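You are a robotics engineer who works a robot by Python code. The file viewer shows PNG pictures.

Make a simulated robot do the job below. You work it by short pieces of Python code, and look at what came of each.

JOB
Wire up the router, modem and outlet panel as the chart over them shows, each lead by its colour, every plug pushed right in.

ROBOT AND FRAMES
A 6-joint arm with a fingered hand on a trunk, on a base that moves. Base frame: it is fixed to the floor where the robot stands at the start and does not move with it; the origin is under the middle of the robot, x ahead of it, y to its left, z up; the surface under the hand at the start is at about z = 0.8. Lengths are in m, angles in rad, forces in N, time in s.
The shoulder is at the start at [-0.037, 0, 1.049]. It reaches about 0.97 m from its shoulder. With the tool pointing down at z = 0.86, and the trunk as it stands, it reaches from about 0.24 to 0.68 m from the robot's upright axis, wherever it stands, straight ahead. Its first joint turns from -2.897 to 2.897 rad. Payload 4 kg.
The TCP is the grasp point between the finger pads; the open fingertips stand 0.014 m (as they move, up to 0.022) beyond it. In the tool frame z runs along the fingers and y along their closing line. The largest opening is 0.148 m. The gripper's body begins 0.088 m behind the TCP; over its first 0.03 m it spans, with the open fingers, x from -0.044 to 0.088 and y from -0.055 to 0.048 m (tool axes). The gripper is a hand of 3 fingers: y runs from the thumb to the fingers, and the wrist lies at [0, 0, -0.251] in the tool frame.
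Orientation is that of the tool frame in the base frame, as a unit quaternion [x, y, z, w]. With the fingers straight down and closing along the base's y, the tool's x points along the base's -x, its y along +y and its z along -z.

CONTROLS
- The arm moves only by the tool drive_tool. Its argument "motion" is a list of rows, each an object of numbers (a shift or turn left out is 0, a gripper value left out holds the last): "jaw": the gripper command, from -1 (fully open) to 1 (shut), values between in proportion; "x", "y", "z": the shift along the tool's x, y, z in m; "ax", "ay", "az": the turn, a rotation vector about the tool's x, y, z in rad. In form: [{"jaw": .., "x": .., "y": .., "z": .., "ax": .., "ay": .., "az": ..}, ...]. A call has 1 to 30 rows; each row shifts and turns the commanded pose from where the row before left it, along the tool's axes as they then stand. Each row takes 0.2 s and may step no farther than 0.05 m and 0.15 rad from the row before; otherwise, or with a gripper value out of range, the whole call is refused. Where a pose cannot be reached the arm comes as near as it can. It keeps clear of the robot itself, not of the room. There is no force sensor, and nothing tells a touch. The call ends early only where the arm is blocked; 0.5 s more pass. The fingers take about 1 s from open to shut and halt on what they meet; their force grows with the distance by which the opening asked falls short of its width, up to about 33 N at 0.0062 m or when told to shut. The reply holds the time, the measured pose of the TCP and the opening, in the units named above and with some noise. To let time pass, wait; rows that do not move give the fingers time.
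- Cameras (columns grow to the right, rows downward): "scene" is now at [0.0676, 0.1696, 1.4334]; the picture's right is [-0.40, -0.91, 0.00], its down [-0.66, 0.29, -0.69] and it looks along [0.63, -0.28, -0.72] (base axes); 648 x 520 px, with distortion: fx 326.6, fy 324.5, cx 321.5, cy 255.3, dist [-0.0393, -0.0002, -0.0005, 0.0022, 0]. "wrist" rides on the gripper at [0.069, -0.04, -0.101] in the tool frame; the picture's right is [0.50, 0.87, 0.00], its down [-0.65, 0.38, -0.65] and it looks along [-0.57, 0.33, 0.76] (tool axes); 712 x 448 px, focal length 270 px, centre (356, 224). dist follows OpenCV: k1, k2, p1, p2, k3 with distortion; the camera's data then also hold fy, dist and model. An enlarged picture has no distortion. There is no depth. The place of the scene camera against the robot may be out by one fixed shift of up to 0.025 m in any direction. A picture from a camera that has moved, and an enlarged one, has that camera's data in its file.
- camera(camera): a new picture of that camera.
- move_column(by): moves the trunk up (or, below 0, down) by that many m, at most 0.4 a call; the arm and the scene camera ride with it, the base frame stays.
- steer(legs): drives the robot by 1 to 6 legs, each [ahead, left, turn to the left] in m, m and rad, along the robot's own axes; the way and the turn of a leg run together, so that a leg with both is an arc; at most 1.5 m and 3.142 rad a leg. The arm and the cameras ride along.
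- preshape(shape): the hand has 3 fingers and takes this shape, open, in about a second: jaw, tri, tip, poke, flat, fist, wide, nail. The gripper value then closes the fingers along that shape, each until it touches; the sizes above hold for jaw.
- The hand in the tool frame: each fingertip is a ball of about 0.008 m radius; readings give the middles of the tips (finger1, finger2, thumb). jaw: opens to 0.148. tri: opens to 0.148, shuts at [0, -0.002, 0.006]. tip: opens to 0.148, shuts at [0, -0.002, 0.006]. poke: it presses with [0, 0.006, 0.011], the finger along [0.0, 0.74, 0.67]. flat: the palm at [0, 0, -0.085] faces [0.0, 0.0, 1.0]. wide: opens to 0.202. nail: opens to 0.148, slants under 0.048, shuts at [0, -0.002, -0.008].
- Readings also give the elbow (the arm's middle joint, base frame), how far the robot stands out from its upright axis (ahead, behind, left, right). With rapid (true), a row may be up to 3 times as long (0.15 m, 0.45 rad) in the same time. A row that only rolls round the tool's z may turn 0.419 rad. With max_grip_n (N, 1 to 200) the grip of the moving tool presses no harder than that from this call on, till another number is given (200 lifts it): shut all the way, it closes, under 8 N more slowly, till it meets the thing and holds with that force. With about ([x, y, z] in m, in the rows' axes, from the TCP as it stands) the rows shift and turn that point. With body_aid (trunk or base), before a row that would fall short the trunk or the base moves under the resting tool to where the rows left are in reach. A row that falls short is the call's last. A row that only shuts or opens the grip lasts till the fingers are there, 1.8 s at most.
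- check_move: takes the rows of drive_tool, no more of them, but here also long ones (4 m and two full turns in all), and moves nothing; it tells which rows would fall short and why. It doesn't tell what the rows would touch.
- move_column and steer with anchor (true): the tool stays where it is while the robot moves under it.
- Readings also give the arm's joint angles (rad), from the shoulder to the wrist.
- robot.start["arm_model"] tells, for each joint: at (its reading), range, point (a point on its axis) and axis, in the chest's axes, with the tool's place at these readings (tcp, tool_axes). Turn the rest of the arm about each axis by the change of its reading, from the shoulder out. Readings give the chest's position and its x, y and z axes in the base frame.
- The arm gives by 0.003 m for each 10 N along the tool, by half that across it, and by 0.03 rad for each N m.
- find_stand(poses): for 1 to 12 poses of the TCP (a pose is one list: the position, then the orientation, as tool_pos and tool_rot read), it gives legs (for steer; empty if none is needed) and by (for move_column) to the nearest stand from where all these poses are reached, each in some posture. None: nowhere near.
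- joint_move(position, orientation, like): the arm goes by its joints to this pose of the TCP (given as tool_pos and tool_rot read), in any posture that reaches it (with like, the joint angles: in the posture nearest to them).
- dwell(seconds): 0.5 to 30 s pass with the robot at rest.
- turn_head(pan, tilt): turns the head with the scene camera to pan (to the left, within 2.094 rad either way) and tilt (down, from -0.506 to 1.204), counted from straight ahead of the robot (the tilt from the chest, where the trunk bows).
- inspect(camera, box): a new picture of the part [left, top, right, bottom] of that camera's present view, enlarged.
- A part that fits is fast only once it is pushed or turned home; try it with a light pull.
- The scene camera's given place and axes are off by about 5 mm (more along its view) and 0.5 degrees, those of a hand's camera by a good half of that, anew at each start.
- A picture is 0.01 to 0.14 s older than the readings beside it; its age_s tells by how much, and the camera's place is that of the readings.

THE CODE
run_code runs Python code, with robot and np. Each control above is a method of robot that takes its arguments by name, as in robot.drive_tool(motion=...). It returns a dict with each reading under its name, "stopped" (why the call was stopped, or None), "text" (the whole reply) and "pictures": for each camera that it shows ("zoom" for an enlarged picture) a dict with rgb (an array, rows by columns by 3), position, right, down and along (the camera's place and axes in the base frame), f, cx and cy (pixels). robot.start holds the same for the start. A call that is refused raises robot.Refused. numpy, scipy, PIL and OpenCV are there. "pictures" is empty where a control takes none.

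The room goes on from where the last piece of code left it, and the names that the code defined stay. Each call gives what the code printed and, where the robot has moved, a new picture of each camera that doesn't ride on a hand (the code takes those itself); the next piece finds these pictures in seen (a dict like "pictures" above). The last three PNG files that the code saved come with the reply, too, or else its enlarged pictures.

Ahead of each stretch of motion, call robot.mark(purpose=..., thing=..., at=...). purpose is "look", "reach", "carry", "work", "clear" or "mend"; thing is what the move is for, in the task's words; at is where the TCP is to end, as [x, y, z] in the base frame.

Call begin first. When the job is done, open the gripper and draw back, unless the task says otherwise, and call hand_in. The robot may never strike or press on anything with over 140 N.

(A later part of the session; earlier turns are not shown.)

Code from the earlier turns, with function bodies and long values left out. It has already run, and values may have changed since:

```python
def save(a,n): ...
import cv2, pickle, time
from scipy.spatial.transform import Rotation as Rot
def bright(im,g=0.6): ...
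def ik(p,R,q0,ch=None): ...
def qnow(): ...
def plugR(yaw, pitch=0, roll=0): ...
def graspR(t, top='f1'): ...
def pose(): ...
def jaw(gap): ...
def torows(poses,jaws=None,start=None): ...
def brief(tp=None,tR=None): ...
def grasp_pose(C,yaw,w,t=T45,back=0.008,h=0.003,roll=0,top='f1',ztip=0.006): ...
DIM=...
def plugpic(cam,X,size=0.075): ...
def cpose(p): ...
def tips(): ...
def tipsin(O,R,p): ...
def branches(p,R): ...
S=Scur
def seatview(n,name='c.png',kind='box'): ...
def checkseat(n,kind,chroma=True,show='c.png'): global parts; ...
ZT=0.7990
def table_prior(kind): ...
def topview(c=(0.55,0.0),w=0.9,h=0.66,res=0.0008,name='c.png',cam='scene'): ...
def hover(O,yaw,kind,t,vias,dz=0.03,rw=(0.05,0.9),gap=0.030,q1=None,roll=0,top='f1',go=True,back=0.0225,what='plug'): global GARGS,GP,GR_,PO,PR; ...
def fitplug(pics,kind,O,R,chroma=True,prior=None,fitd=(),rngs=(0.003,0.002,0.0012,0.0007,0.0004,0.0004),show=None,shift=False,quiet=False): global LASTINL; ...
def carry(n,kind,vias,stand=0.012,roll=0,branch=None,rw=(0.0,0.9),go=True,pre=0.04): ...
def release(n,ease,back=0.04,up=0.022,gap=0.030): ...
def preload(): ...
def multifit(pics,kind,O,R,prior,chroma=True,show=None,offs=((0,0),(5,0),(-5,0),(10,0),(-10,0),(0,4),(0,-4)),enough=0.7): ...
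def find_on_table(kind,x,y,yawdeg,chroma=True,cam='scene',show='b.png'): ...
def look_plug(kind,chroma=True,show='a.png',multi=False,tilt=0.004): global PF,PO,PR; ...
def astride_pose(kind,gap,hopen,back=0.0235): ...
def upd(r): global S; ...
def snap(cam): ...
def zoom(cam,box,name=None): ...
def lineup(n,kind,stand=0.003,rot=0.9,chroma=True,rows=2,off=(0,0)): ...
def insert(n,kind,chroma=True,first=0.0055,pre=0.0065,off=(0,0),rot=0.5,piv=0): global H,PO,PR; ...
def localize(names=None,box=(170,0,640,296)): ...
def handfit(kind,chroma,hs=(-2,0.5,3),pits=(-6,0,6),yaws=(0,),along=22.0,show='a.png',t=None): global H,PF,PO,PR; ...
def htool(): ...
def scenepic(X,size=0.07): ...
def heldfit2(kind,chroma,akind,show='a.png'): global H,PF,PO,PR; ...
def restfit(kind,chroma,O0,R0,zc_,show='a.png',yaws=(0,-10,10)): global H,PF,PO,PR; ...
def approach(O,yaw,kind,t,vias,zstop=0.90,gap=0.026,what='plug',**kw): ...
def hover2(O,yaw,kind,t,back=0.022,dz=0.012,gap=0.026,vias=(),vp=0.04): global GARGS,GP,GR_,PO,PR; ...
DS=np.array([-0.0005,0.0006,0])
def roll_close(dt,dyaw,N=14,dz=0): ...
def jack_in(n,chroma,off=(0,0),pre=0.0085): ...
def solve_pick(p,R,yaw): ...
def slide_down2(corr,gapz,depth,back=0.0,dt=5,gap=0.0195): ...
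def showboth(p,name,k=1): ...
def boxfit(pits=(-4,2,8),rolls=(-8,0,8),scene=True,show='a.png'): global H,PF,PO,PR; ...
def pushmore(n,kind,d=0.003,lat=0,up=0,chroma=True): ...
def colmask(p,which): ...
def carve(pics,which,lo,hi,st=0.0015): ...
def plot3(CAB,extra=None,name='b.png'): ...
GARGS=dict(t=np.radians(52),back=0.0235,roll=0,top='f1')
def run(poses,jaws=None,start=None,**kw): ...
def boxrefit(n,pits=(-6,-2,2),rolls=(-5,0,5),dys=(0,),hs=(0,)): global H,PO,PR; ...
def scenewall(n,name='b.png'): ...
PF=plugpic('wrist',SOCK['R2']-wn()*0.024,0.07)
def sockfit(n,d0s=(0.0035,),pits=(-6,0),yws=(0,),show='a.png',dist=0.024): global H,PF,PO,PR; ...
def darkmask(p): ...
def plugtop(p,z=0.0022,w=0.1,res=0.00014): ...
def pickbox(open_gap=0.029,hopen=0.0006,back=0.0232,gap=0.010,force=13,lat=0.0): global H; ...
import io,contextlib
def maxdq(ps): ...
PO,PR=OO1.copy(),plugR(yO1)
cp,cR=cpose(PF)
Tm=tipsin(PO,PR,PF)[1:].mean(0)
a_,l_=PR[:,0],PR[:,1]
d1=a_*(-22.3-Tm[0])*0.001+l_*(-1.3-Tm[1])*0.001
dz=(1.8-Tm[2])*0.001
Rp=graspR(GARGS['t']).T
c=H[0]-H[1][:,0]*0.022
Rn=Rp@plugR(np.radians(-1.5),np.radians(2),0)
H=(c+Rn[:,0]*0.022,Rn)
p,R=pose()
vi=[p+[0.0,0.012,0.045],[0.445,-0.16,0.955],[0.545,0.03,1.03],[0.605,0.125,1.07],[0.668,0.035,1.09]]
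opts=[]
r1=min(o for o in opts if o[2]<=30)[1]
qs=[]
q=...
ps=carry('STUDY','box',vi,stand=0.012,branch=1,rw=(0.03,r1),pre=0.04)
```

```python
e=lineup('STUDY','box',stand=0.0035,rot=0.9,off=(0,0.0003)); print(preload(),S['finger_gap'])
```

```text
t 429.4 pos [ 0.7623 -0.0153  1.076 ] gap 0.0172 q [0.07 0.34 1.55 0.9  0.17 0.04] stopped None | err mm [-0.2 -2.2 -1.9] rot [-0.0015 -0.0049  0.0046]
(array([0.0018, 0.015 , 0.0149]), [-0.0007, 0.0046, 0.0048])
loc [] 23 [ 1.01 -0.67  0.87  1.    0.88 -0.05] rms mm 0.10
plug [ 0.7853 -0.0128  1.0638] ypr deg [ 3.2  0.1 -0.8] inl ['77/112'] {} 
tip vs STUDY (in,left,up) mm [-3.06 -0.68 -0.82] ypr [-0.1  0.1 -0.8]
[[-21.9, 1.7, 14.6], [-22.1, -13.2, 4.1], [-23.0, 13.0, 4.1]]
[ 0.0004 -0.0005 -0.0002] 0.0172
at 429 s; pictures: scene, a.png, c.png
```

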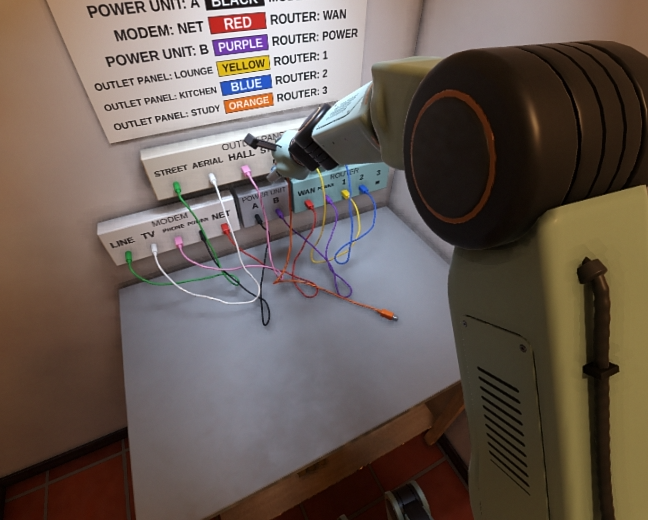

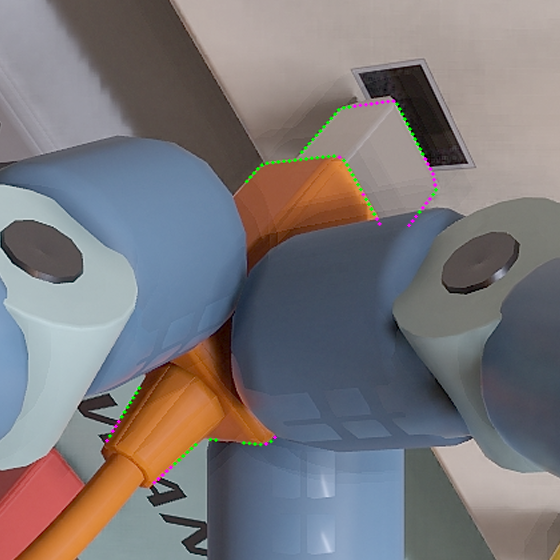

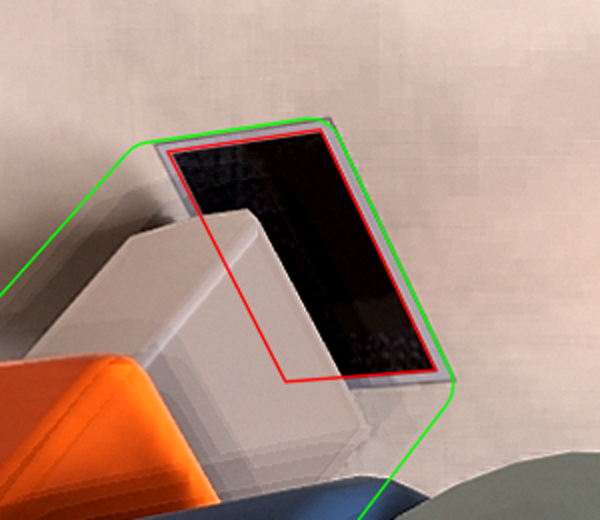

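```python
print(insert('STUDY','box',rot=0.7,pre=0.0092,off=(0.0004,0.0002)))
```

```text
t 430.3 pos [ 0.7705 -0.0127  1.0784] gap 0.0172 q [0.07 0.36 1.51 0.82 0.19 0.13] stopped None | err mm [-1.1 -0.2  0.8] rot [ 0.0014  0.0041 -0.0029]
(array([0.001 , 0.015 , 0.0149]), [-0.0009, 0.0046, 0.0048])
loc [] 22 [ 1.61 -0.31  1.27  0.14  1.6  -0.06] rms mm 0.11
plug [ 0.7922 -0.0119  1.0647] ypr deg [3.3 1.6 0.6] inl ['52/79'] {} 
tip vs STUDY (in,left,up) mm [ 3.84 -0.16 -0.28] ypr [-0.1  1.6  0.6]
t 431.4 pos [ 0.7831 -0.0131  1.0797] gap 0.0186 q [0.06 0.4  1.44 0.7  0.22 0.25] stopped None | err mm [-4.  -1.4  1.3] rot [-0.0001  0.005   0.0016]
(array([-0.0003,  0.0147,  0.0165]), [-0.0025, 0.0049, 0.0043]) preload [ 0.0051 -0.0006 -0.0026]
loc [] 16 [ 0.45 -0.98  0.08  0.12  0.59 -0.27] rms mm 0.10
front face mm [ 0.17 -0.06  0.09] ypr [ 0.4  0.8 -0.1] score 34
[ 0.0002 -0.0001  0.0001]
at 431 s; pictures: scene, a.png, c.png, b.png
```

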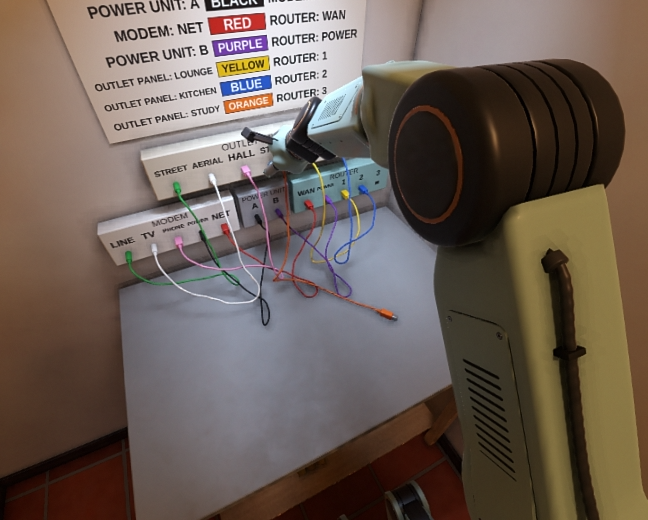

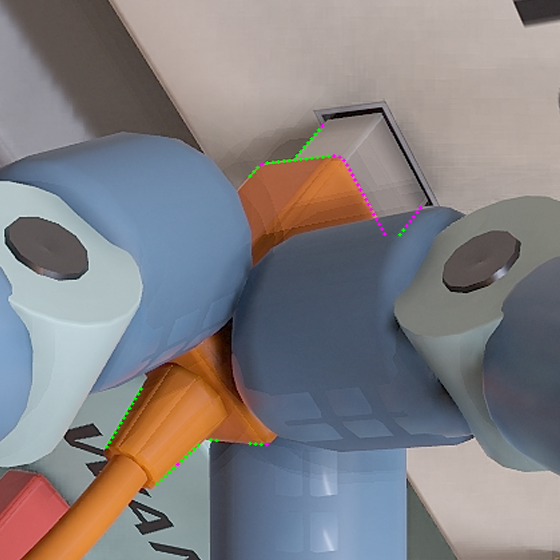

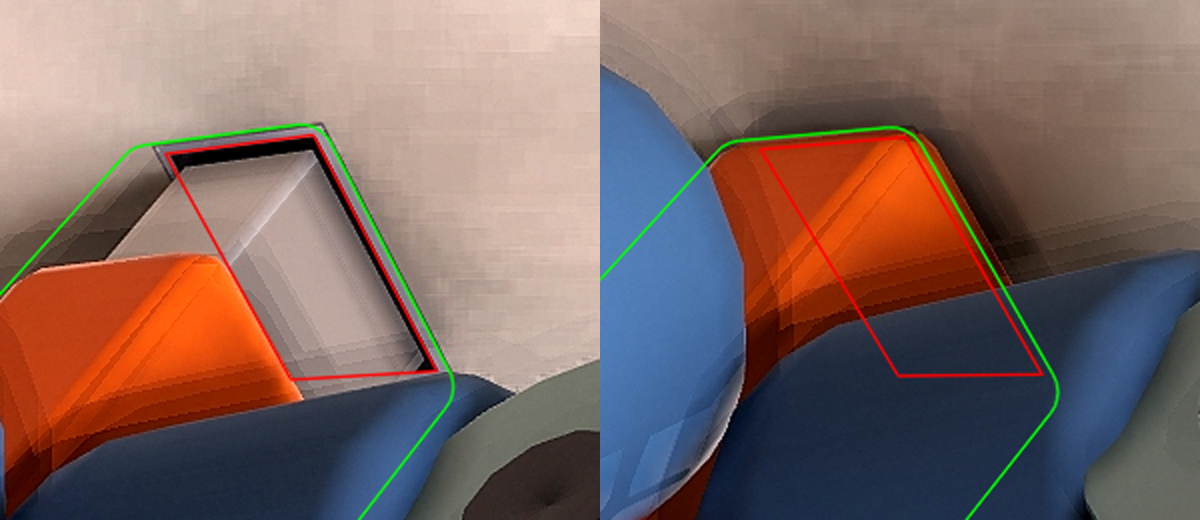

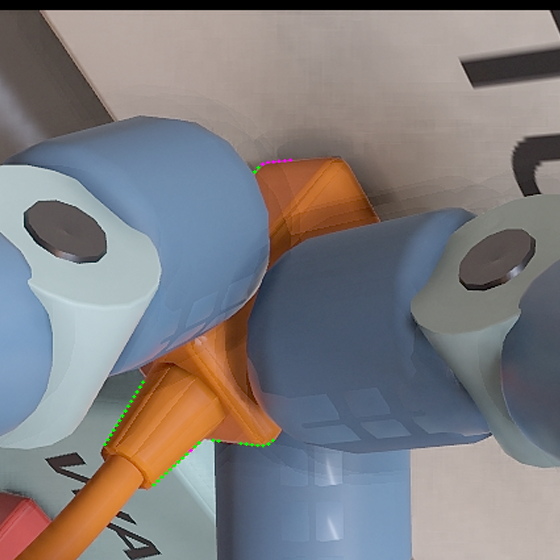

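```python
topview((0.52,-0.12),0.36,0.3,0.0004,name='b.png')
zsO=scenepic(np.array([0.47,-0.17,ZT+0.006]),0.12)
release('STUDY',0.007,gap=0.025); checkseat('STUDY','box',True); seatview('STUDY','a.png','box');
```

```text
t 433.6 pos [ 0.7411 -0.0159  1.1001] gap 0.0262 q [0.08 0.26 1.61 0.84 0.2  0.1 ] stopped None
(array([0.0146, 0.0196, 0.0201]), [0.0029, 0.0047, 0.0042])
loc [] 30 [ 0.3  -0.96  0.56  0.1   1.34 -0.3 ] rms mm 0.10
plug [ 0.801  -0.0113  1.0648] ypr deg [ 3.4 -0.2  0.2] inl ['129/145'] {} 
SEAT STUDY front face (in,left,up) mm [-0.21 -0.05  0.25]
at 434 s; pictures: scene, b.png, c.png, a.png
```

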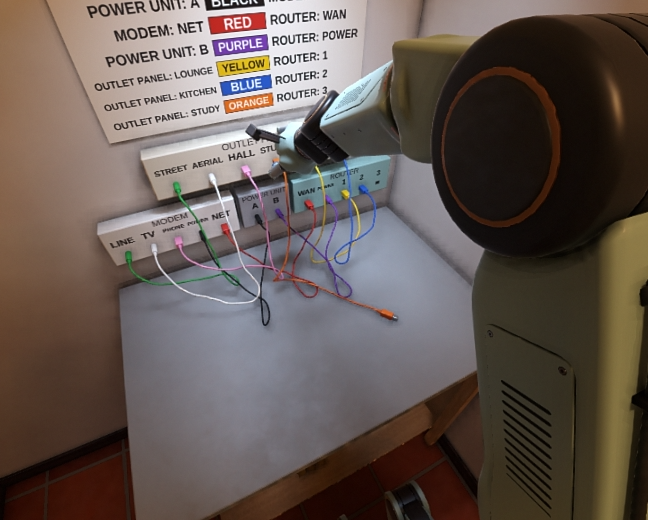

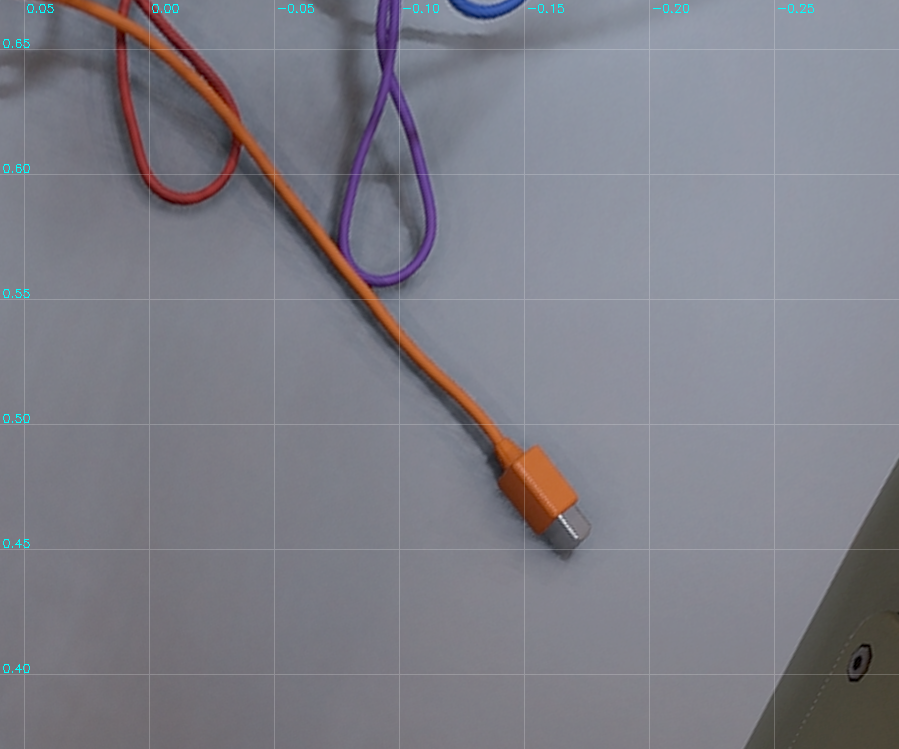

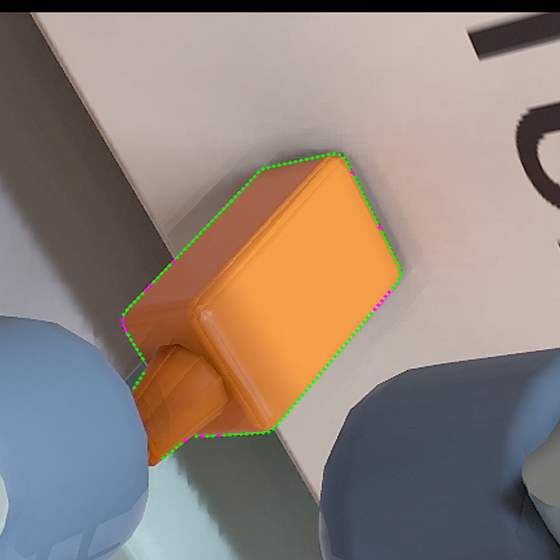

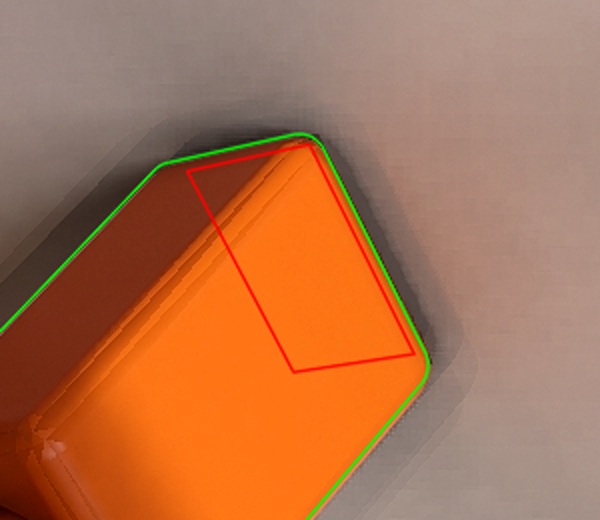

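```python
OO2,yO2=find_on_table('box',0.461,-0.162,-145,True,show='c.png'); OO2=OO2+DS; print(OO2,np.degrees(yO2))
p_,R_=grasp_pose(OO2,yO2,0.0156,t=np.radians(52),back=0.023); print(np.round(branches(p_,R_),2),qnow())
zs=scenepic(np.array([0.65,0.0,0.84]),0.2); save(cv2.resize(bright(zs['rgb'],0.8),None,fx=1.5,fy=1.5,interpolation=cv2.INTER_CUBIC),'b.png')
```

```text
plug [ 0.4618 -0.1622  0.8052] ypr deg [-142.3   -0.     0. ] inl ['53/158'] {} 
[ 0.4613 -0.1616  0.8052] -142.3078819532458
[[ 0.04  0.9   1.28  2.61 -1.56  0.57]
 [ 0.04  0.9   1.28 -0.53  1.56 -2.57]] [0.075 0.265 1.607 0.843 0.199 0.098]
at 434 s; pictures: c.png, b.png
```

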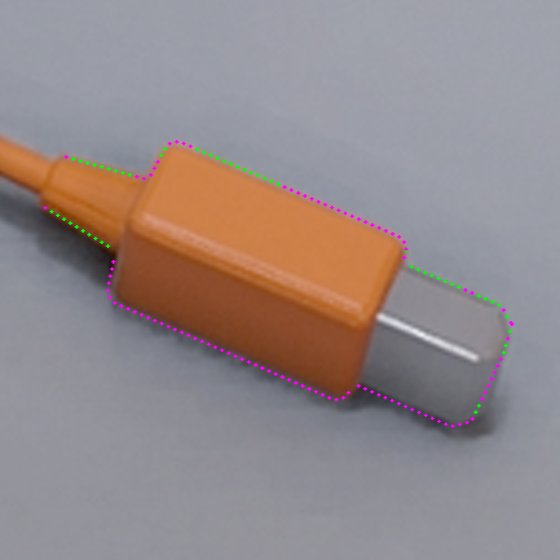

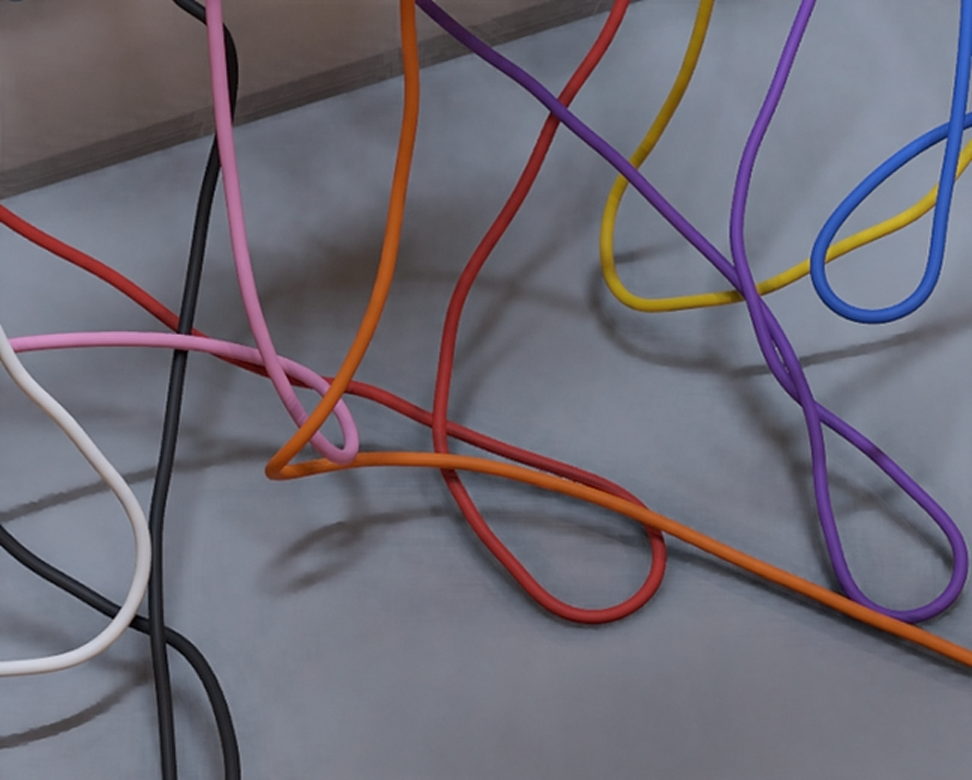

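```python
DFLAT=dict(DIM['box']); DSIDE=dict(DFLAT,W=DFLAT['H'],H=DFLAT['W'],w=DFLAT['h'],h=DFLAT['w'])
DIM['box']=DSIDE
try:
    R_=plugR(yO2); O_=np.array([0.4605,-0.1615,ZT+0.0078]); p_=plugpic('scene',O_-R_[:,0]*0.01); O_,R_=multifit([p_],'box',O_,R_,table_prior('box'),True,'c.png')
finally: DIM['box']=DFLAT
OO2=O_+DS; yO2=np.arctan2(R_[1,0],R_[0,0]); print(OO2,np.degrees(yO2))
vi=[[0.65,-0.03,1.09],[0.545,-0.095,1.0],[0.49,-0.14,0.90]]; opts=[]
for r0 in (0.04,0.06,0.08,0.10,0.12,0.14):
    with contextlib.redirect_stdout(io.StringIO()): ps=hover(OO2,yO2,'box',52,vi,dz=0.012,gap=0.032,back=0.02,rw=(r0,0.9),go=False)
    if ps: opts.append((round(maxdq(ps),2),r0,len(ps)))
print(opts); r0=min(opts)[1]
ps=hover(OO2,yO2,'box',52,vi,dz=0.012,gap=0.032,back=0.02,rw=(r0,0.9),go=False); q=qnow()
for a,b in ps[::2]+ps[-1:]:
    q,_=ik(a,b,q); print(np.round(a,3),np.round(b[:,2],2),'cam',np.round(a+b@[0.078,-0.045,-0.113],2),'wr',np.round(a-b[:,2]*0.251,2),np.round(q,2))
print(robot.check_move(motion=torows(ps)[:30])['text'])
```

```text
plug [ 0.4608 -0.1617  0.8068] ypr deg [-142.1   -0.    -0. ] inl ['109/156'] {} 
[ 0.4603 -0.1611  0.8068] -142.0547551836698
[(np.float64(0.25), 0.04, 23), (np.float64(0.26), 0.06, 23), (np.float64(0.34), 0.08, 23), (np.float64(1.01), 0.1, 23), (np.float64(0.32), 0.12, 23), (np.float64(0.24), 0.14, 23)]
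rows 23 maxdq 0.24 ikerr 0.0000 limit 0.25 q_end [ 0.05  0.86  1.31  2.61 -1.56  0.56] {'table': (0.013, 'tip', 22), 'wall': (0.094, 'tip', 0), 'right': (0.206, 'cam', 22), 'low': (0.106, 'wrist', 22), 'up': (0.049, 'tip', 0)}
[ 0.725 -0.017  1.1  ] [ 0.81  0.08 -0.59] cam [0.65 0.06 1.2 ] wr [ 0.52 -0.04  1.25] [0.08 0.23 1.65 0.82 0.21 0.12]
[ 0.66  -0.028  1.092] [ 0.79  0.03 -0.61] cam [0.6  0.05 1.2 ] wr [ 0.46 -0.04  1.24] [0.09 0.08 1.88 0.88 0.14 0.14]
[ 0.62  -0.042  1.077] [ 0.8  -0.1  -0.59] cam [0.57 0.03 1.19] wr [ 0.42 -0.02  1.23] [ 0.04  0.01  2.05  1.16 -0.07  0.13]
[ 0.591 -0.06   1.053] [ 0.76 -0.26 -0.6 ] cam [0.56 0.01 1.17] wr [0.4 0.  1.2] [-0.01 -0.    2.13  1.34 -0.28  0.22]
[ 0.566 -0.079  1.026] [ 0.66 -0.42 -0.63] cam [ 0.56 -0.01  1.15] wr [0.4  0.03 1.18] [-0.07  0.03  2.15  1.55 -0.49  0.28]
[ 0.546 -0.094  1.002] [ 0.5  -0.56 -0.66] cam [ 0.56 -0.03  1.13] wr [0.42 0.05 1.17] [-0.12  0.11  2.11  1.75 -0.7   0.33]
[ 0.53  -0.107  0.978] [ 0.31 -0.67 -0.67] cam [ 0.57 -0.05  1.1 ] wr [0.45 0.06 1.15] [-0.15  0.22  2.01  1.94 -0.89  0.39]
[ 0.516 -0.118  0.954] [ 0.09 -0.73 -0.68] cam [ 0.57 -0.07  1.08] wr [0.49 0.06 1.12] [-0.14  0.34  1.88  2.12 -1.07  0.43]
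[ 0.504 -0.129  0.928] [-0.14 -0.72 -0.68] cam [ 0.58 -0.1   1.05] wr [0.54 0.05 1.1 ] [-0.1   0.47  1.72  2.28 -1.23  0.48]
[ 0.491 -0.139  0.902] [-0.37 -0.65 -0.67] cam [ 0.58 -0.13  1.02] wr [0.58 0.02 1.07] [-0.04  0.61  1.55  2.44 -1.39  0.52]
[ 0.476 -0.149  0.874] [-0.57 -0.51 -0.64] cam [ 0.57 -0.17  0.98] wr [ 0.62 -0.02  1.04] [ 0.04  0.75  1.39  2.59 -1.54  0.56]
[ 0.475 -0.149  0.833] [-0.62 -0.48 -0.62] cam [ 0.57 -0.17  0.94] wr [ 0.63 -0.03  0.99] [ 0.05  0.86  1.31  2.61 -1.56  0.56]
[ 0.475 -0.149  0.833] [-0.62 -0.48 -0.62] cam [ 0.57 -0.17  0.94] wr [ 0.63 -0.03  0.99] [ 0.05  0.86  1.31  2.61 -1.56  0.56]
every row is in reach
fingertips at the last pose, as now bent (base frame): [[0.467, -0.158, 0.841], [0.468, -0.136, 0.82], [0.488, -0.162, 0.82]]
at 434 s; pictures: scene, c.png
```

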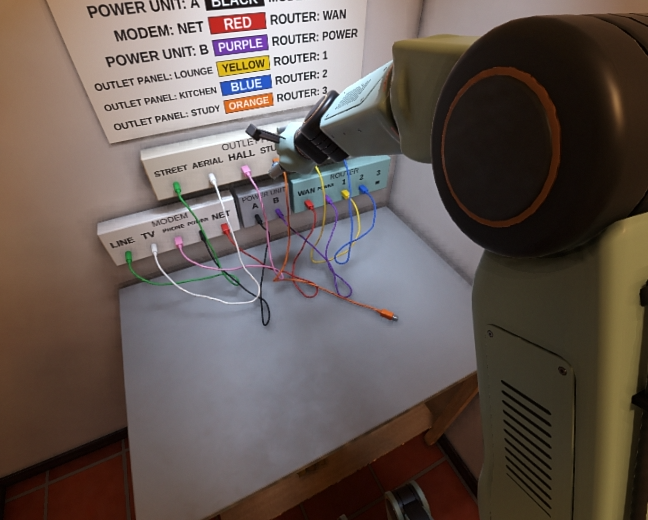

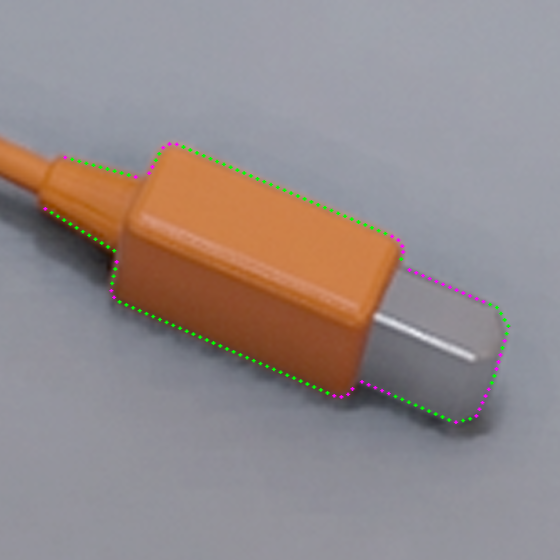

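```python
import inspect as _i
print(DFLAT,DSIDE,DIM['box'])
print(pose(), qnow())
```

```text
{'L': 0.0276, 'W': 0.0156, 'H': 0.0125, 'r': 0.0015, 'l': 0.0129, 'w': 0.012, 'h': 0.0077, 'bl': 0.01, 'b0': 0.0043, 'b1': 0.0029, 'c': 0.0015, 'ci': 0.0011} {'L': 0.0276, 'W': 0.0125, 'H': 0.0156, 'r': 0.0015, 'l': 0.0129, 'w': 0.0077, 'h': 0.012, 'bl': 0.01, 'b0': 0.0043, 'b1': 0.0029, 'c': 0.0015, 'ci': 0.0011} {'L': 0.0276, 'W': 0.0156, 'H': 0.0125, 'r': 0.0015, 'l': 0.0129, 'w': 0.012, 'h': 0.0077, 'bl': 0.01, 'b0': 0.0043, 'b1': 0.0029, 'c': 0.0015, 'ci': 0.0011}
(array([ 0.7411, -0.0159,  1.1001]), array([[ 0.4351,  0.3831,  0.8148],
       [ 0.5684, -0.8187,  0.0814],
       [ 0.6983,  0.4277, -0.574 ]])) [0.075 0.265 1.607 0.843 0.199 0.098]
at 434 s; pictures: none, as the robot has not moved
```

```python
vi=[[0.65,-0.03,1.09],[0.545,-0.095,1.0],[0.49,-0.14,0.90]]
print(OO2,yO2,r0)
ps=hover(OO2,yO2,'box',52,vi,dz=0.012,gap=0.032,back=0.02,rw=(0.14,0.9),what='last plug (on its side)')
DIM['box']=DSIDE
try:
    look_plug('box',True,'a.png')
finally:
    DIM['box']=DFLAT
print(PO,np.round(Rot.from_matrix(PR).as_euler('ZYX',degrees=True),1))
pic=robot.camera(camera='wrist')['pictures']['wrist']
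from PIL import Image
Image.fromarray(pic['rgb']).save('b.png')
```

```text
[ 0.4603 -0.1611  0.8068] -2.4793231960695206 0.14
rows 23 maxdq 0.24 ikerr 0.0000 limit 0.25 q_end [ 0.05  0.86  1.31  2.61 -1.56  0.56] {'table': (0.013, 'tip', 22), 'wall': (0.094, 'tip', 0), 'right': (0.206, 'cam', 22), 'low': (0.106, 'wrist', 22), 'up': (0.049, 'tip', 0)}
t 438.7 pos [ 0.4775 -0.1497  0.8318] gap 0.0316 q [ 0.05  0.87  1.3   2.61 -1.56  0.56] stopped None | err mm [ 2.1 -0.4 -0.9] rot [-0.0009 -0.0008  0.0006]
reading-cam base [-1.3 -0.6  1.3] tool [1.5 1.2 0.3] rot [-1.8  0.6  2.8]
plug [ 0.4608 -0.1601  0.807 ] ypr deg [-141.8    0.     0.2] inl ['130/190'] {} 
[[-2.0, 2.0, 38.4], [-24.2, -18.2, 10.8], [-23.8, 23.0, 10.1]]
[ 0.4608 -0.1601  0.807 ] [-141.8    0.     0.2]
at 439 s; pictures: scene, a.png, b.png
```

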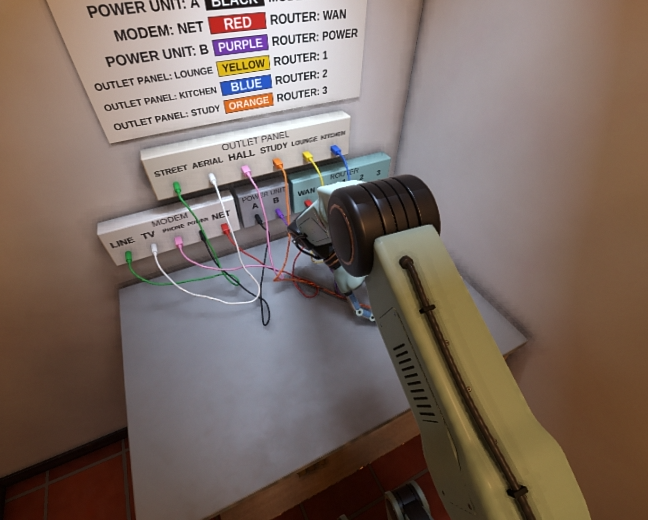

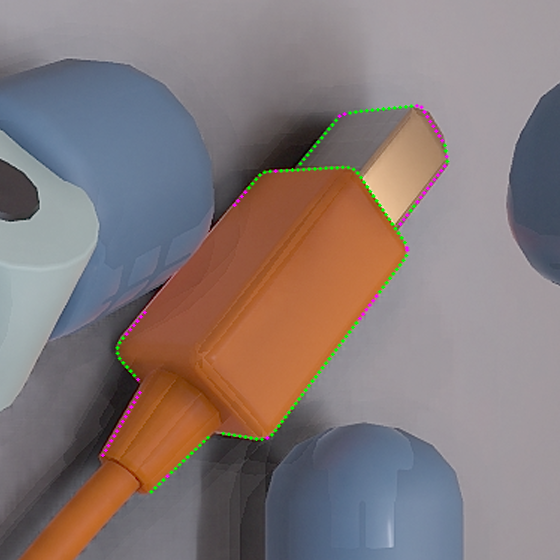

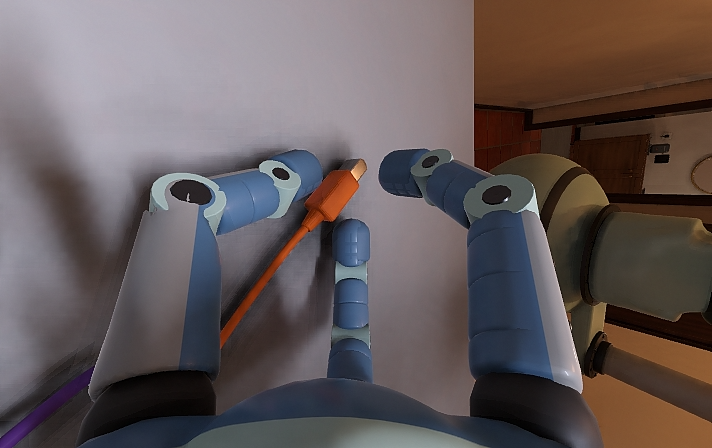

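```python
p1,R1=astride_pose('box',0.032,0.0008,0.014)
s_=PR[:,1].copy(); s_[2]=0; s_/=np.linalg.norm(s_); up_=np.array([0,0,1.0])
ps=[(p1-s_*0.002+up_*0.003,R1),(p1-s_*0.005,R1),(p1-s_*0.0065+up_*0.0003,R1)]
for k in range(1,6): ps.append((p1-s_*(0.0065+0.0031*k)+up_*(0.0003+0.0031*k),R1))
robot.mark(purpose='work',thing='orange lead, tip last plug onto its flat side',at=ps[-1][0].tolist())
rows=torows(ps,start=cpose(PF))
print(robot.check_move(motion=rows)['text'][:100])
r=upd(robot.drive_tool(motion=rows)); brief(*ps[-1])
PO_old,PR_old=PO.copy(),PR.copy()
PO=PO-s_*0.014; PO[2]=ZT+0.00625
pic=robot.camera(camera='wrist')['pictures']['wrist']
Image.fromarray(pic['rgb']).save('b.png')
look_plug('box',True,'a.png',multi=True)
print(PO,np.round(Rot.from_matrix(PR).as_euler('ZYX',degrees=True),1))
```

```text
every row is in reach
fingertips at the last pose, as now bent (base frame): [[0.439, -0.148, 0.852]
t 440.6 pos [ 0.4538 -0.1367  0.8366] gap 0.0318 q [ 0.02  0.8   1.43  2.62 -1.51  0.61] stopped None | err mm [-3.5 -1.9  0.2] rot [ 0.0006 -0.0032  0.0047]
plug [ 0.4511 -0.1522  0.8053] ypr deg [-147.4    0.     0. ] inl ['69/127'] {} 
[[6.0, -8.7, 46.5], [-13.9, -31.2, 18.8], [-18.0, 9.8, 18.2]]
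[ 0.4511 -0.1522  0.8053] [-147.4    0.     0. ]
at 441 s; pictures: scene, b.png, a.png
```

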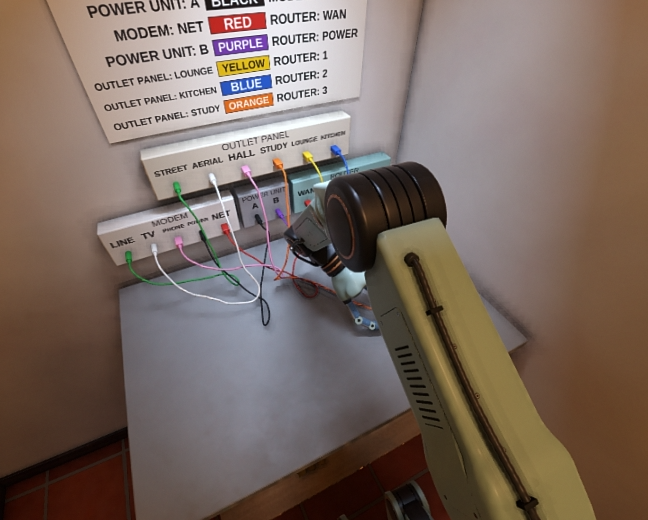

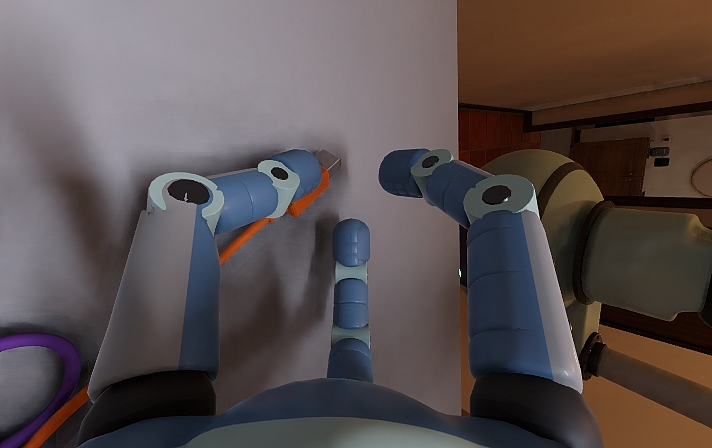

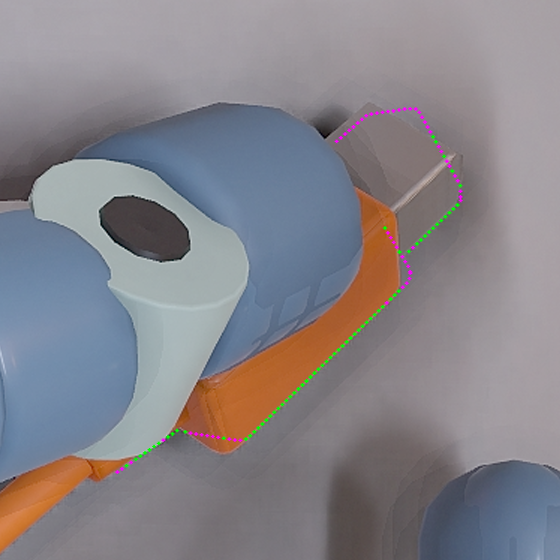

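```python
PO_f,PR_f=PO.copy(),PR.copy()
DIM['box']=DSIDE
try:
    PO=PO_old-s_*0.018; PR=PR_old.copy()
    look_plug('box',True,'b.png',multi=True)
finally:
    DIM['box']=DFLAT
PO_s,PR_s=PO.copy(),PR.copy()
Image.fromarray(PF['rgb']).save('c.png')
```

```text
plug [ 0.4546 -0.1523  0.8068] ypr deg [-140.8   -0.    -0. ] inl ['22/117'] {} 
[[7.7, -11.6, 44.9], [-14.7, -31.7, 17.3], [-14.1, 9.5, 16.7]]
at 441 s; pictures: b.png, c.png
```

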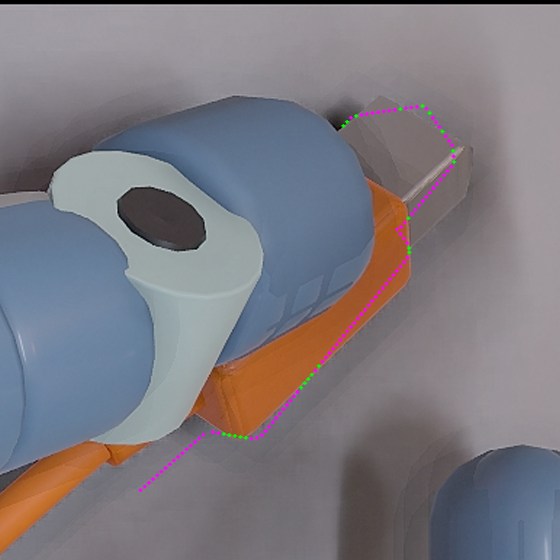

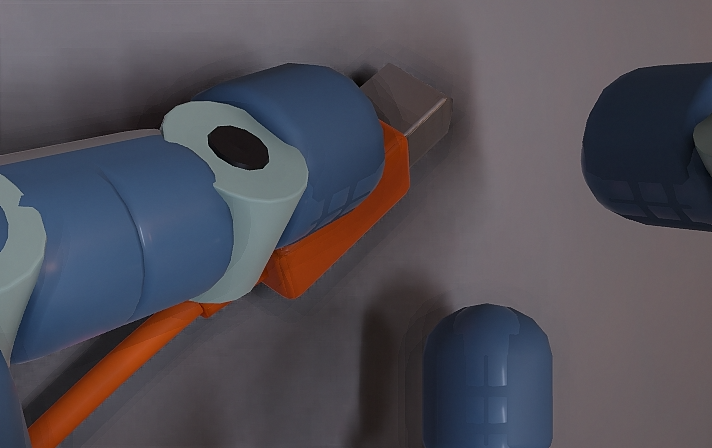

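```python
res=[]
DIM['box']=DSIDE
try:
    for rl in (15,25,35,45,55,65):
        for yw in (-141.8,-147):
            Rg=plugR(np.radians(yw),0,np.radians(rl))
            a=np.radians(rl); zc=ZT+(0.00625-0.0015)*np.sin(a)+(0.0078-0.0015)*np.cos(a)+0.0015
            Og=PO_old-s_*0.013; Og[2]=zc
            def pr(O,R):
                a=np.arctan2(R[2,1],R[2,2]); zc=ZT+(0.00625-0.0015)*abs(np.sin(a))+(0.0078-0.0015)*abs(np.cos(a))+0.0015
                return [R[2,0]/0.02,(O[2]-zc)/0.0003]
            for b in (-3,0,3):
                O1,R1_,d=fitplug([PF],'box',Og+s_*b*0.001,Rg,prior=pr,chroma=True,quiet=True,rngs=(0.004,0.003,0.002,0.0012,0.0007,0.0004))
                res.append((LASTINL,O1,R1_))
    res.sort(key=lambda x:-x[0])
    for x in res[:6]: print(x[0],x[1],np.round(Rot.from_matrix(x[2]).as_euler('ZYX',degrees=True),1))
    O1,R1_,d=fitplug([PF],'box',res[0][1],res[0][2],prior=pr,chroma=True,show='a.png',rngs=(0.001,0.0006,0.0004))
finally:
    DIM['box']=DFLAT
print(tipsin(O1,plugR(np.arctan2(R1_[1,0],R1_[0,0])),PF).tolist())
```

```text
92.0 [ 0.454  -0.1522  0.8085] [-148.     0.9   37.8]
89.4 [ 0.454  -0.1522  0.8085] [-147.9    0.9   37.5]
88.1 [ 0.4539 -0.1523  0.8086] [-147.4   -0.3   37.7]
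83.9 [ 0.4539 -0.1522  0.8084] [-147.7    0.3   38.3]
83.6 [ 0.4539 -0.1522  0.8084] [-147.8    0.5   38.5]
82.9 [ 0.4539 -0.1522  0.8084] [-147.9    0.8   38.3]
plug [ 0.4539 -0.1522  0.8084] ypr deg [-147.8    0.6   38.6] inl ['98/133'] {} 
[[8.4, -10.1, 43.4], [-11.3, -32.7, 15.7], [-15.7, 8.3, 15.1]]
at 441 s; pictures: a.png
```

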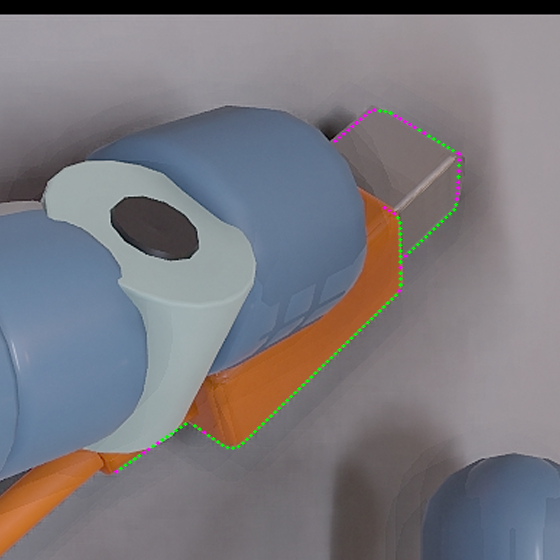

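```python
pc,Rc=cpose(PF)
yw=np.arctan2(R1_[1,0],R1_[0,0]); Rn=plugR(yw); s2=Rn[:,1]; a2=Rn[:,0]
ps=[(pc-s2*0.0035-up_*0.0015,Rc),(pc-s2*0.007-up_*0.003,Rc),(pc-s2*0.010-up_*0.0035,Rc)]
# expected flat pose
PO=O1-s2*0.008; PO[2]=ZT+0.00625; PR=Rn.copy()
ph,Rh=astride_pose('box',0.032,0.0006,0.0232)
ph=ph+up_*0.010
ps+= [(pc-s2*0.006-up_*0.001,Rc)]
mid=(pc-s2*0.006-up_*0.001+ph)/2+up_*0.004
from scipy.spatial.transform import Slerp
sl=Slerp([0,1],Rot.from_matrix([Rc,Rh]))
ps+=[(mid,sl(0.5).as_matrix()),(ph,Rh)]
robot.mark(purpose='work',thing='orange lead, tip last plug onto its flat side',at=ph.tolist())
rows=torows(ps,start=(pc,Rc))
print(robot.check_move(motion=rows)['text'][:30])
r=upd(robot.drive_tool(motion=rows)); brief(*ps[-1])
look_plug('box',True,'a.png',multi=True)
print(PO,np.round(Rot.from_matrix(PR).as_euler('ZYX',degrees=True),1))
Image.fromarray(PF['rgb']).save('c.png')
```

```text
every row is in reach
fingerti
t 442.4 pos [ 0.4653 -0.1348  0.8286] gap 0.0319 q [ 0.05  0.87  1.3   2.68 -1.59  0.63] stopped None | err mm [-3.  -1.1 -0. ] rot [-0.0032 -0.0032 -0.0018]
Traceback (most recent call last):
  File "code319", line 17, in <module>
    look_plug('box',True,'a.png',multi=True)
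    ~~~~~~~~~^^^^^^^^^^^^^^^^^^^^^^^^^^^^^^^
  File "code80", line 12, in look_plug
    PF=plugpic('wrist',PO-PR[:,0]*0.01,0.07); zc_=ZT+(DIM[kind].get('H',DIM[kind]['W']))/2
  File "code22", line 92, in plugpic
    p=zc(cam,*proj(p0,X),float(np.clip(H/(p0['f']*size/z),1.2,6))); p['fm']=fingermask(p); return p
TypeError: 'numpy.float64' object is not callable
at 443 s; pictures: scene
```

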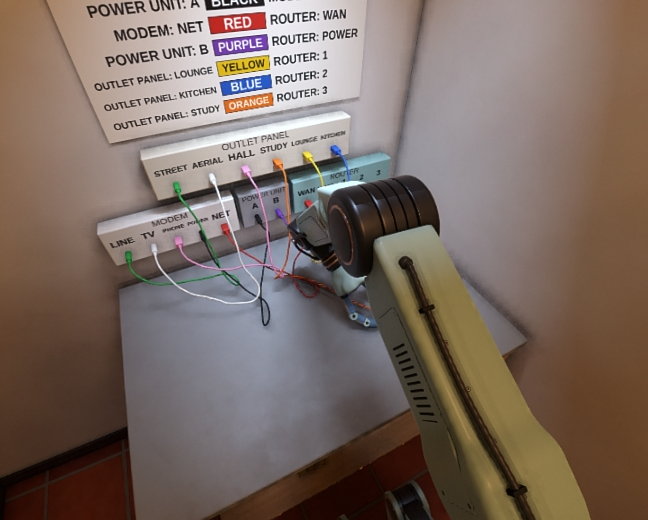

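```python
import linecache,re
defs={}
for k_,v_ in list(linecache.cache.items()):
    if isinstance(k_,str) and k_.startswith('code') and len(v_)==4:
        src=''.join(v_[2])
        for m_ in re.finditer(r'^def (\w+)\(',src,flags=re.M):
            defs.setdefault(m_.group(1),[]).append(k_)
bad=[n_ for n_ in defs if not callable(globals().get(n_))]
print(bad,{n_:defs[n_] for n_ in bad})
import ast
for n_ in bad:
    k_=sorted(defs[n_],key=lambda s:int(s[4:]))[-1]
    src=''.join(linecache.cache[k_][2]); tr_=ast.parse(src)
    for nd in tr_.body:
        if isinstance(nd,ast.FunctionDef) and nd.name==n_: print(ast.get_source_segment(src,nd))
```

```text
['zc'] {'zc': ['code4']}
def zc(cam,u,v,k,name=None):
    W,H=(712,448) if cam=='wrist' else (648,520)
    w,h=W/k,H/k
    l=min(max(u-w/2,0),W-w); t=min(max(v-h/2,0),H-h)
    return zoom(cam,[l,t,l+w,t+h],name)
at 443 s; pictures: none, as the robot has not moved
```

```python
def zc(cam,u,v,k,name=None):
    W,H=(712,448) if cam=='wrist' else (648,520)
    w,h=W/k,H/k
    l=min(max(u-w/2,0),W-w); t=min(max(v-h/2,0),H-h)
    return zoom(cam,[l,t,l+w,t+h],name)
look_plug('box',True,'a.png',multi=True)
print(PO,np.round(Rot.from_matrix(PR).as_euler('ZYX',degrees=True),1))
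Image.fromarray(PF['rgb']).save('c.png')
```

```text
plug [ 0.4488 -0.1482  0.8052] ypr deg [-148.9   -0.    -0. ] inl ['66/172'] {} 
[[-3.9, -5.2, 38.0], [-25.7, -25.8, 10.3], [-26.1, 15.4, 9.7]]
[ 0.4488 -0.1482  0.8052] [-148.9   -0.    -0. ]
at 443 s; pictures: a.png, c.png
```

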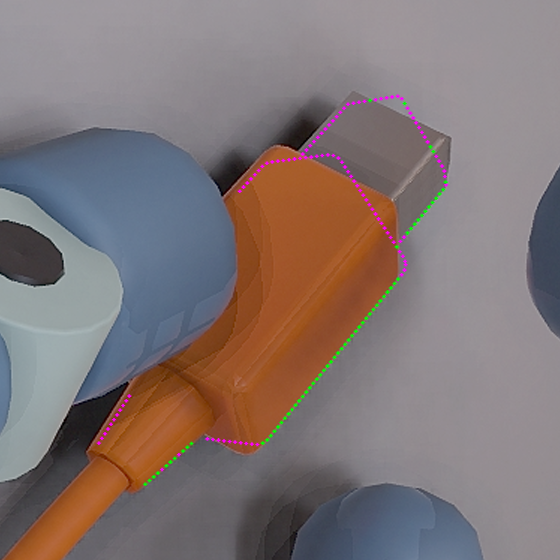

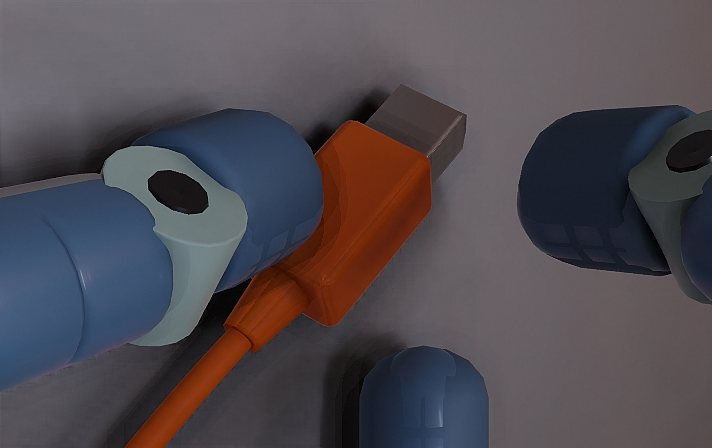

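```python
def tiltfit(O0,yaws,rolls,show='a.png'):
    out=[]
    DIM['box']=DSIDE
    def prt(O,R):
        a=np.arctan2(R[2,1],R[2,2]); z_=ZT+(0.00625-0.0015)*abs(np.sin(a))+(0.0078-0.0015)*abs(np.cos(a))+0.0015
        return [R[2,0]/0.03,(O[2]-z_)/0.0004]
    try:
        for rl in rolls:
            for yw in yaws:
                Rg=plugR(np.radians(yw),0,np.radians(rl)); a=np.radians(rl)
                Og=np.array(O0); Og[2]=ZT+(0.00625-0.0015)*abs(np.sin(a))+(0.0078-0.0015)*abs(np.cos(a))+0.0015
                sv=plugR(np.radians(yw))[:,1]
                for b in (-3,0,3):
                    O1,R1,d=fitplug([PF],'box',Og+sv*b*0.001,Rg,prior=prt,chroma=True,quiet=True,rngs=(0.004,0.003,0.002,0.0012,0.0007,0.0004))
                    out.append((LASTINL,O1,R1))
        out.sort(key=lambda x:-x[0])
        for x in out[:4]: print(x[0],x[1],np.round(Rot.from_matrix(x[2]).as_euler('ZYX',degrees=True),1))
        O1,R1,d=fitplug([PF],'box',out[0][1],out[0][2],prior=prt,chroma=True,show=show,rngs=(0.001,0.0006,0.0004))
    finally: DIM['box']=DFLAT
    print(tipsin(O1,plugR(np.arctan2(R1[1,0],R1[0,0])),PF).tolist())
    return O1,R1
Ot,Rt=tiltfit(PO+PR[:,1]*0.003,(-148,),(25,35,45,55,65))
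pic=robot.camera(camera='wrist')['pictures']['wrist']
Image.fromarray(pic['rgb']).save('b.png')
```

```text
139.5 [ 0.4521 -0.1486  0.8091] [-150.4    2.5   36.5]
138.2 [ 0.452  -0.1486  0.809 ] [-150.3    2.4   35.9]
136.9 [ 0.4522 -0.1486  0.8091] [-150.2    2.4   35.3]
135.6 [ 0.4521 -0.1486  0.8091] [-150.4    2.5   36.6]
plug [ 0.4522 -0.1486  0.8091] ypr deg [-150.2    2.4   35.6] inl ['138/172'] {} 
[[-1.1, -7.4, 34.1], [-22.4, -28.5, 6.4], [-23.8, 12.7, 5.9]]
at 443 s; pictures: a.png, b.png
```

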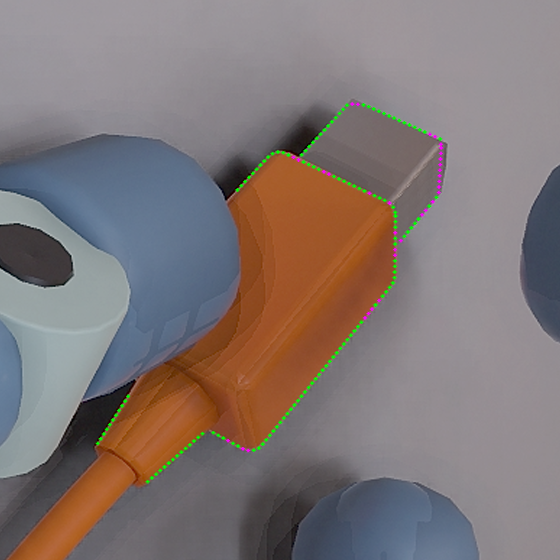

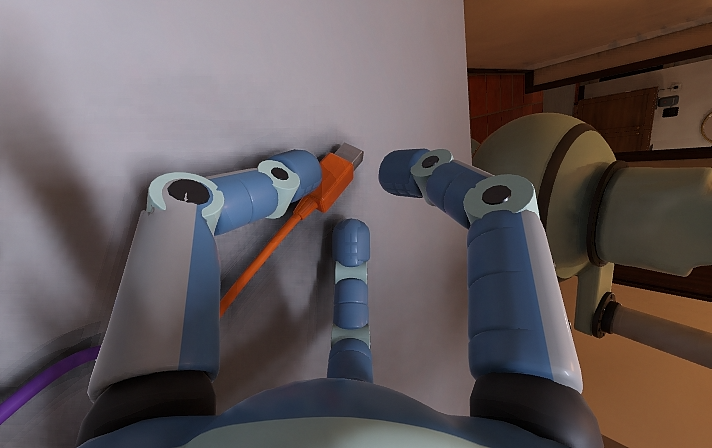

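```python
pc,Rc=cpose(PF)
yw_=np.arctan2(Rt[1,0],Rt[0,0]); Rn=plugR(yw_); s2=Rn[:,1]; a2=Rn[:,0]
# plug on its side after rolling back
PO=Ot+s2*0.0055; PO[2]=ZT+0.0078; PR=Rn.copy()
DIM['box']=DSIDE
try: p1,R1=astride_pose('box',0.032,0.0008,0.014)
finally: DIM['box']=DFLAT
print('to p1',Rn.T@(p1-pc)*1000)
ps=[(pc+(p1-pc)*0.5+up_*0.003,R1),(p1+s2*0.001+up_*0.002,R1),(p1+s2*0.0055,R1),(p1+s2*0.007+up_*0.0003,R1)]
for k_ in range(1,6): ps.append((p1+s2*(0.007+0.0033*k_)+up_*(0.0003+0.003*k_),R1))
PO=PO+s2*0.0135; PO[2]=ZT+0.00625
ph,Rh=astride_pose('box',0.032,0.0006,0.0232); ph=ph+up_*0.012
ps+=[(ps[-1][0]+s2*0.001+up_*0.001,R1),((ps[-1][0]+ph)/2+up_*0.002,Rh),(ph,Rh)]
robot.mark(purpose='mend',thing='orange lead, tip last plug flat the other way',at=ph.tolist())
rows=torows(ps,start=(pc,Rc))
t_=robot.check_move(motion=rows)['text']; print(t_[:30]); assert t_.startswith('every row')
r=upd(robot.drive_tool(motion=rows)); brief(*ps[-1])
look_plug('box',True,'a.png',multi=True)
print(PO,np.round(Rot.from_matrix(PR).as_euler('ZYX',degrees=True),1))
Image.fromarray(PF['rgb']).save('c.png')
```

```text
to p1 [ 6.6393 13.1979 -7.8849]
every row is in reach
fingerti
t 445.4 pos [ 0.4827 -0.1547  0.832 ] gap 0.0319 q [ 0.09  0.93  1.18  2.68 -1.66  0.58] stopped None | err mm [ 1.9 -0.5  1.4] rot [0.0013 0.0055 0.003 ]
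plug [ 0.464  -0.1659  0.8053] ypr deg [-141.8    0.    -0. ] inl ['88/188'] {} 
[[-2.8, -0.4, 41.6], [-27.3, -17.5, 13.8], [-21.2, 23.3, 13.1]]
[ 0.464  -0.1659  0.8053] [-141.8    0.    -0. ]
at 445 s; pictures: scene, a.png, c.png
```

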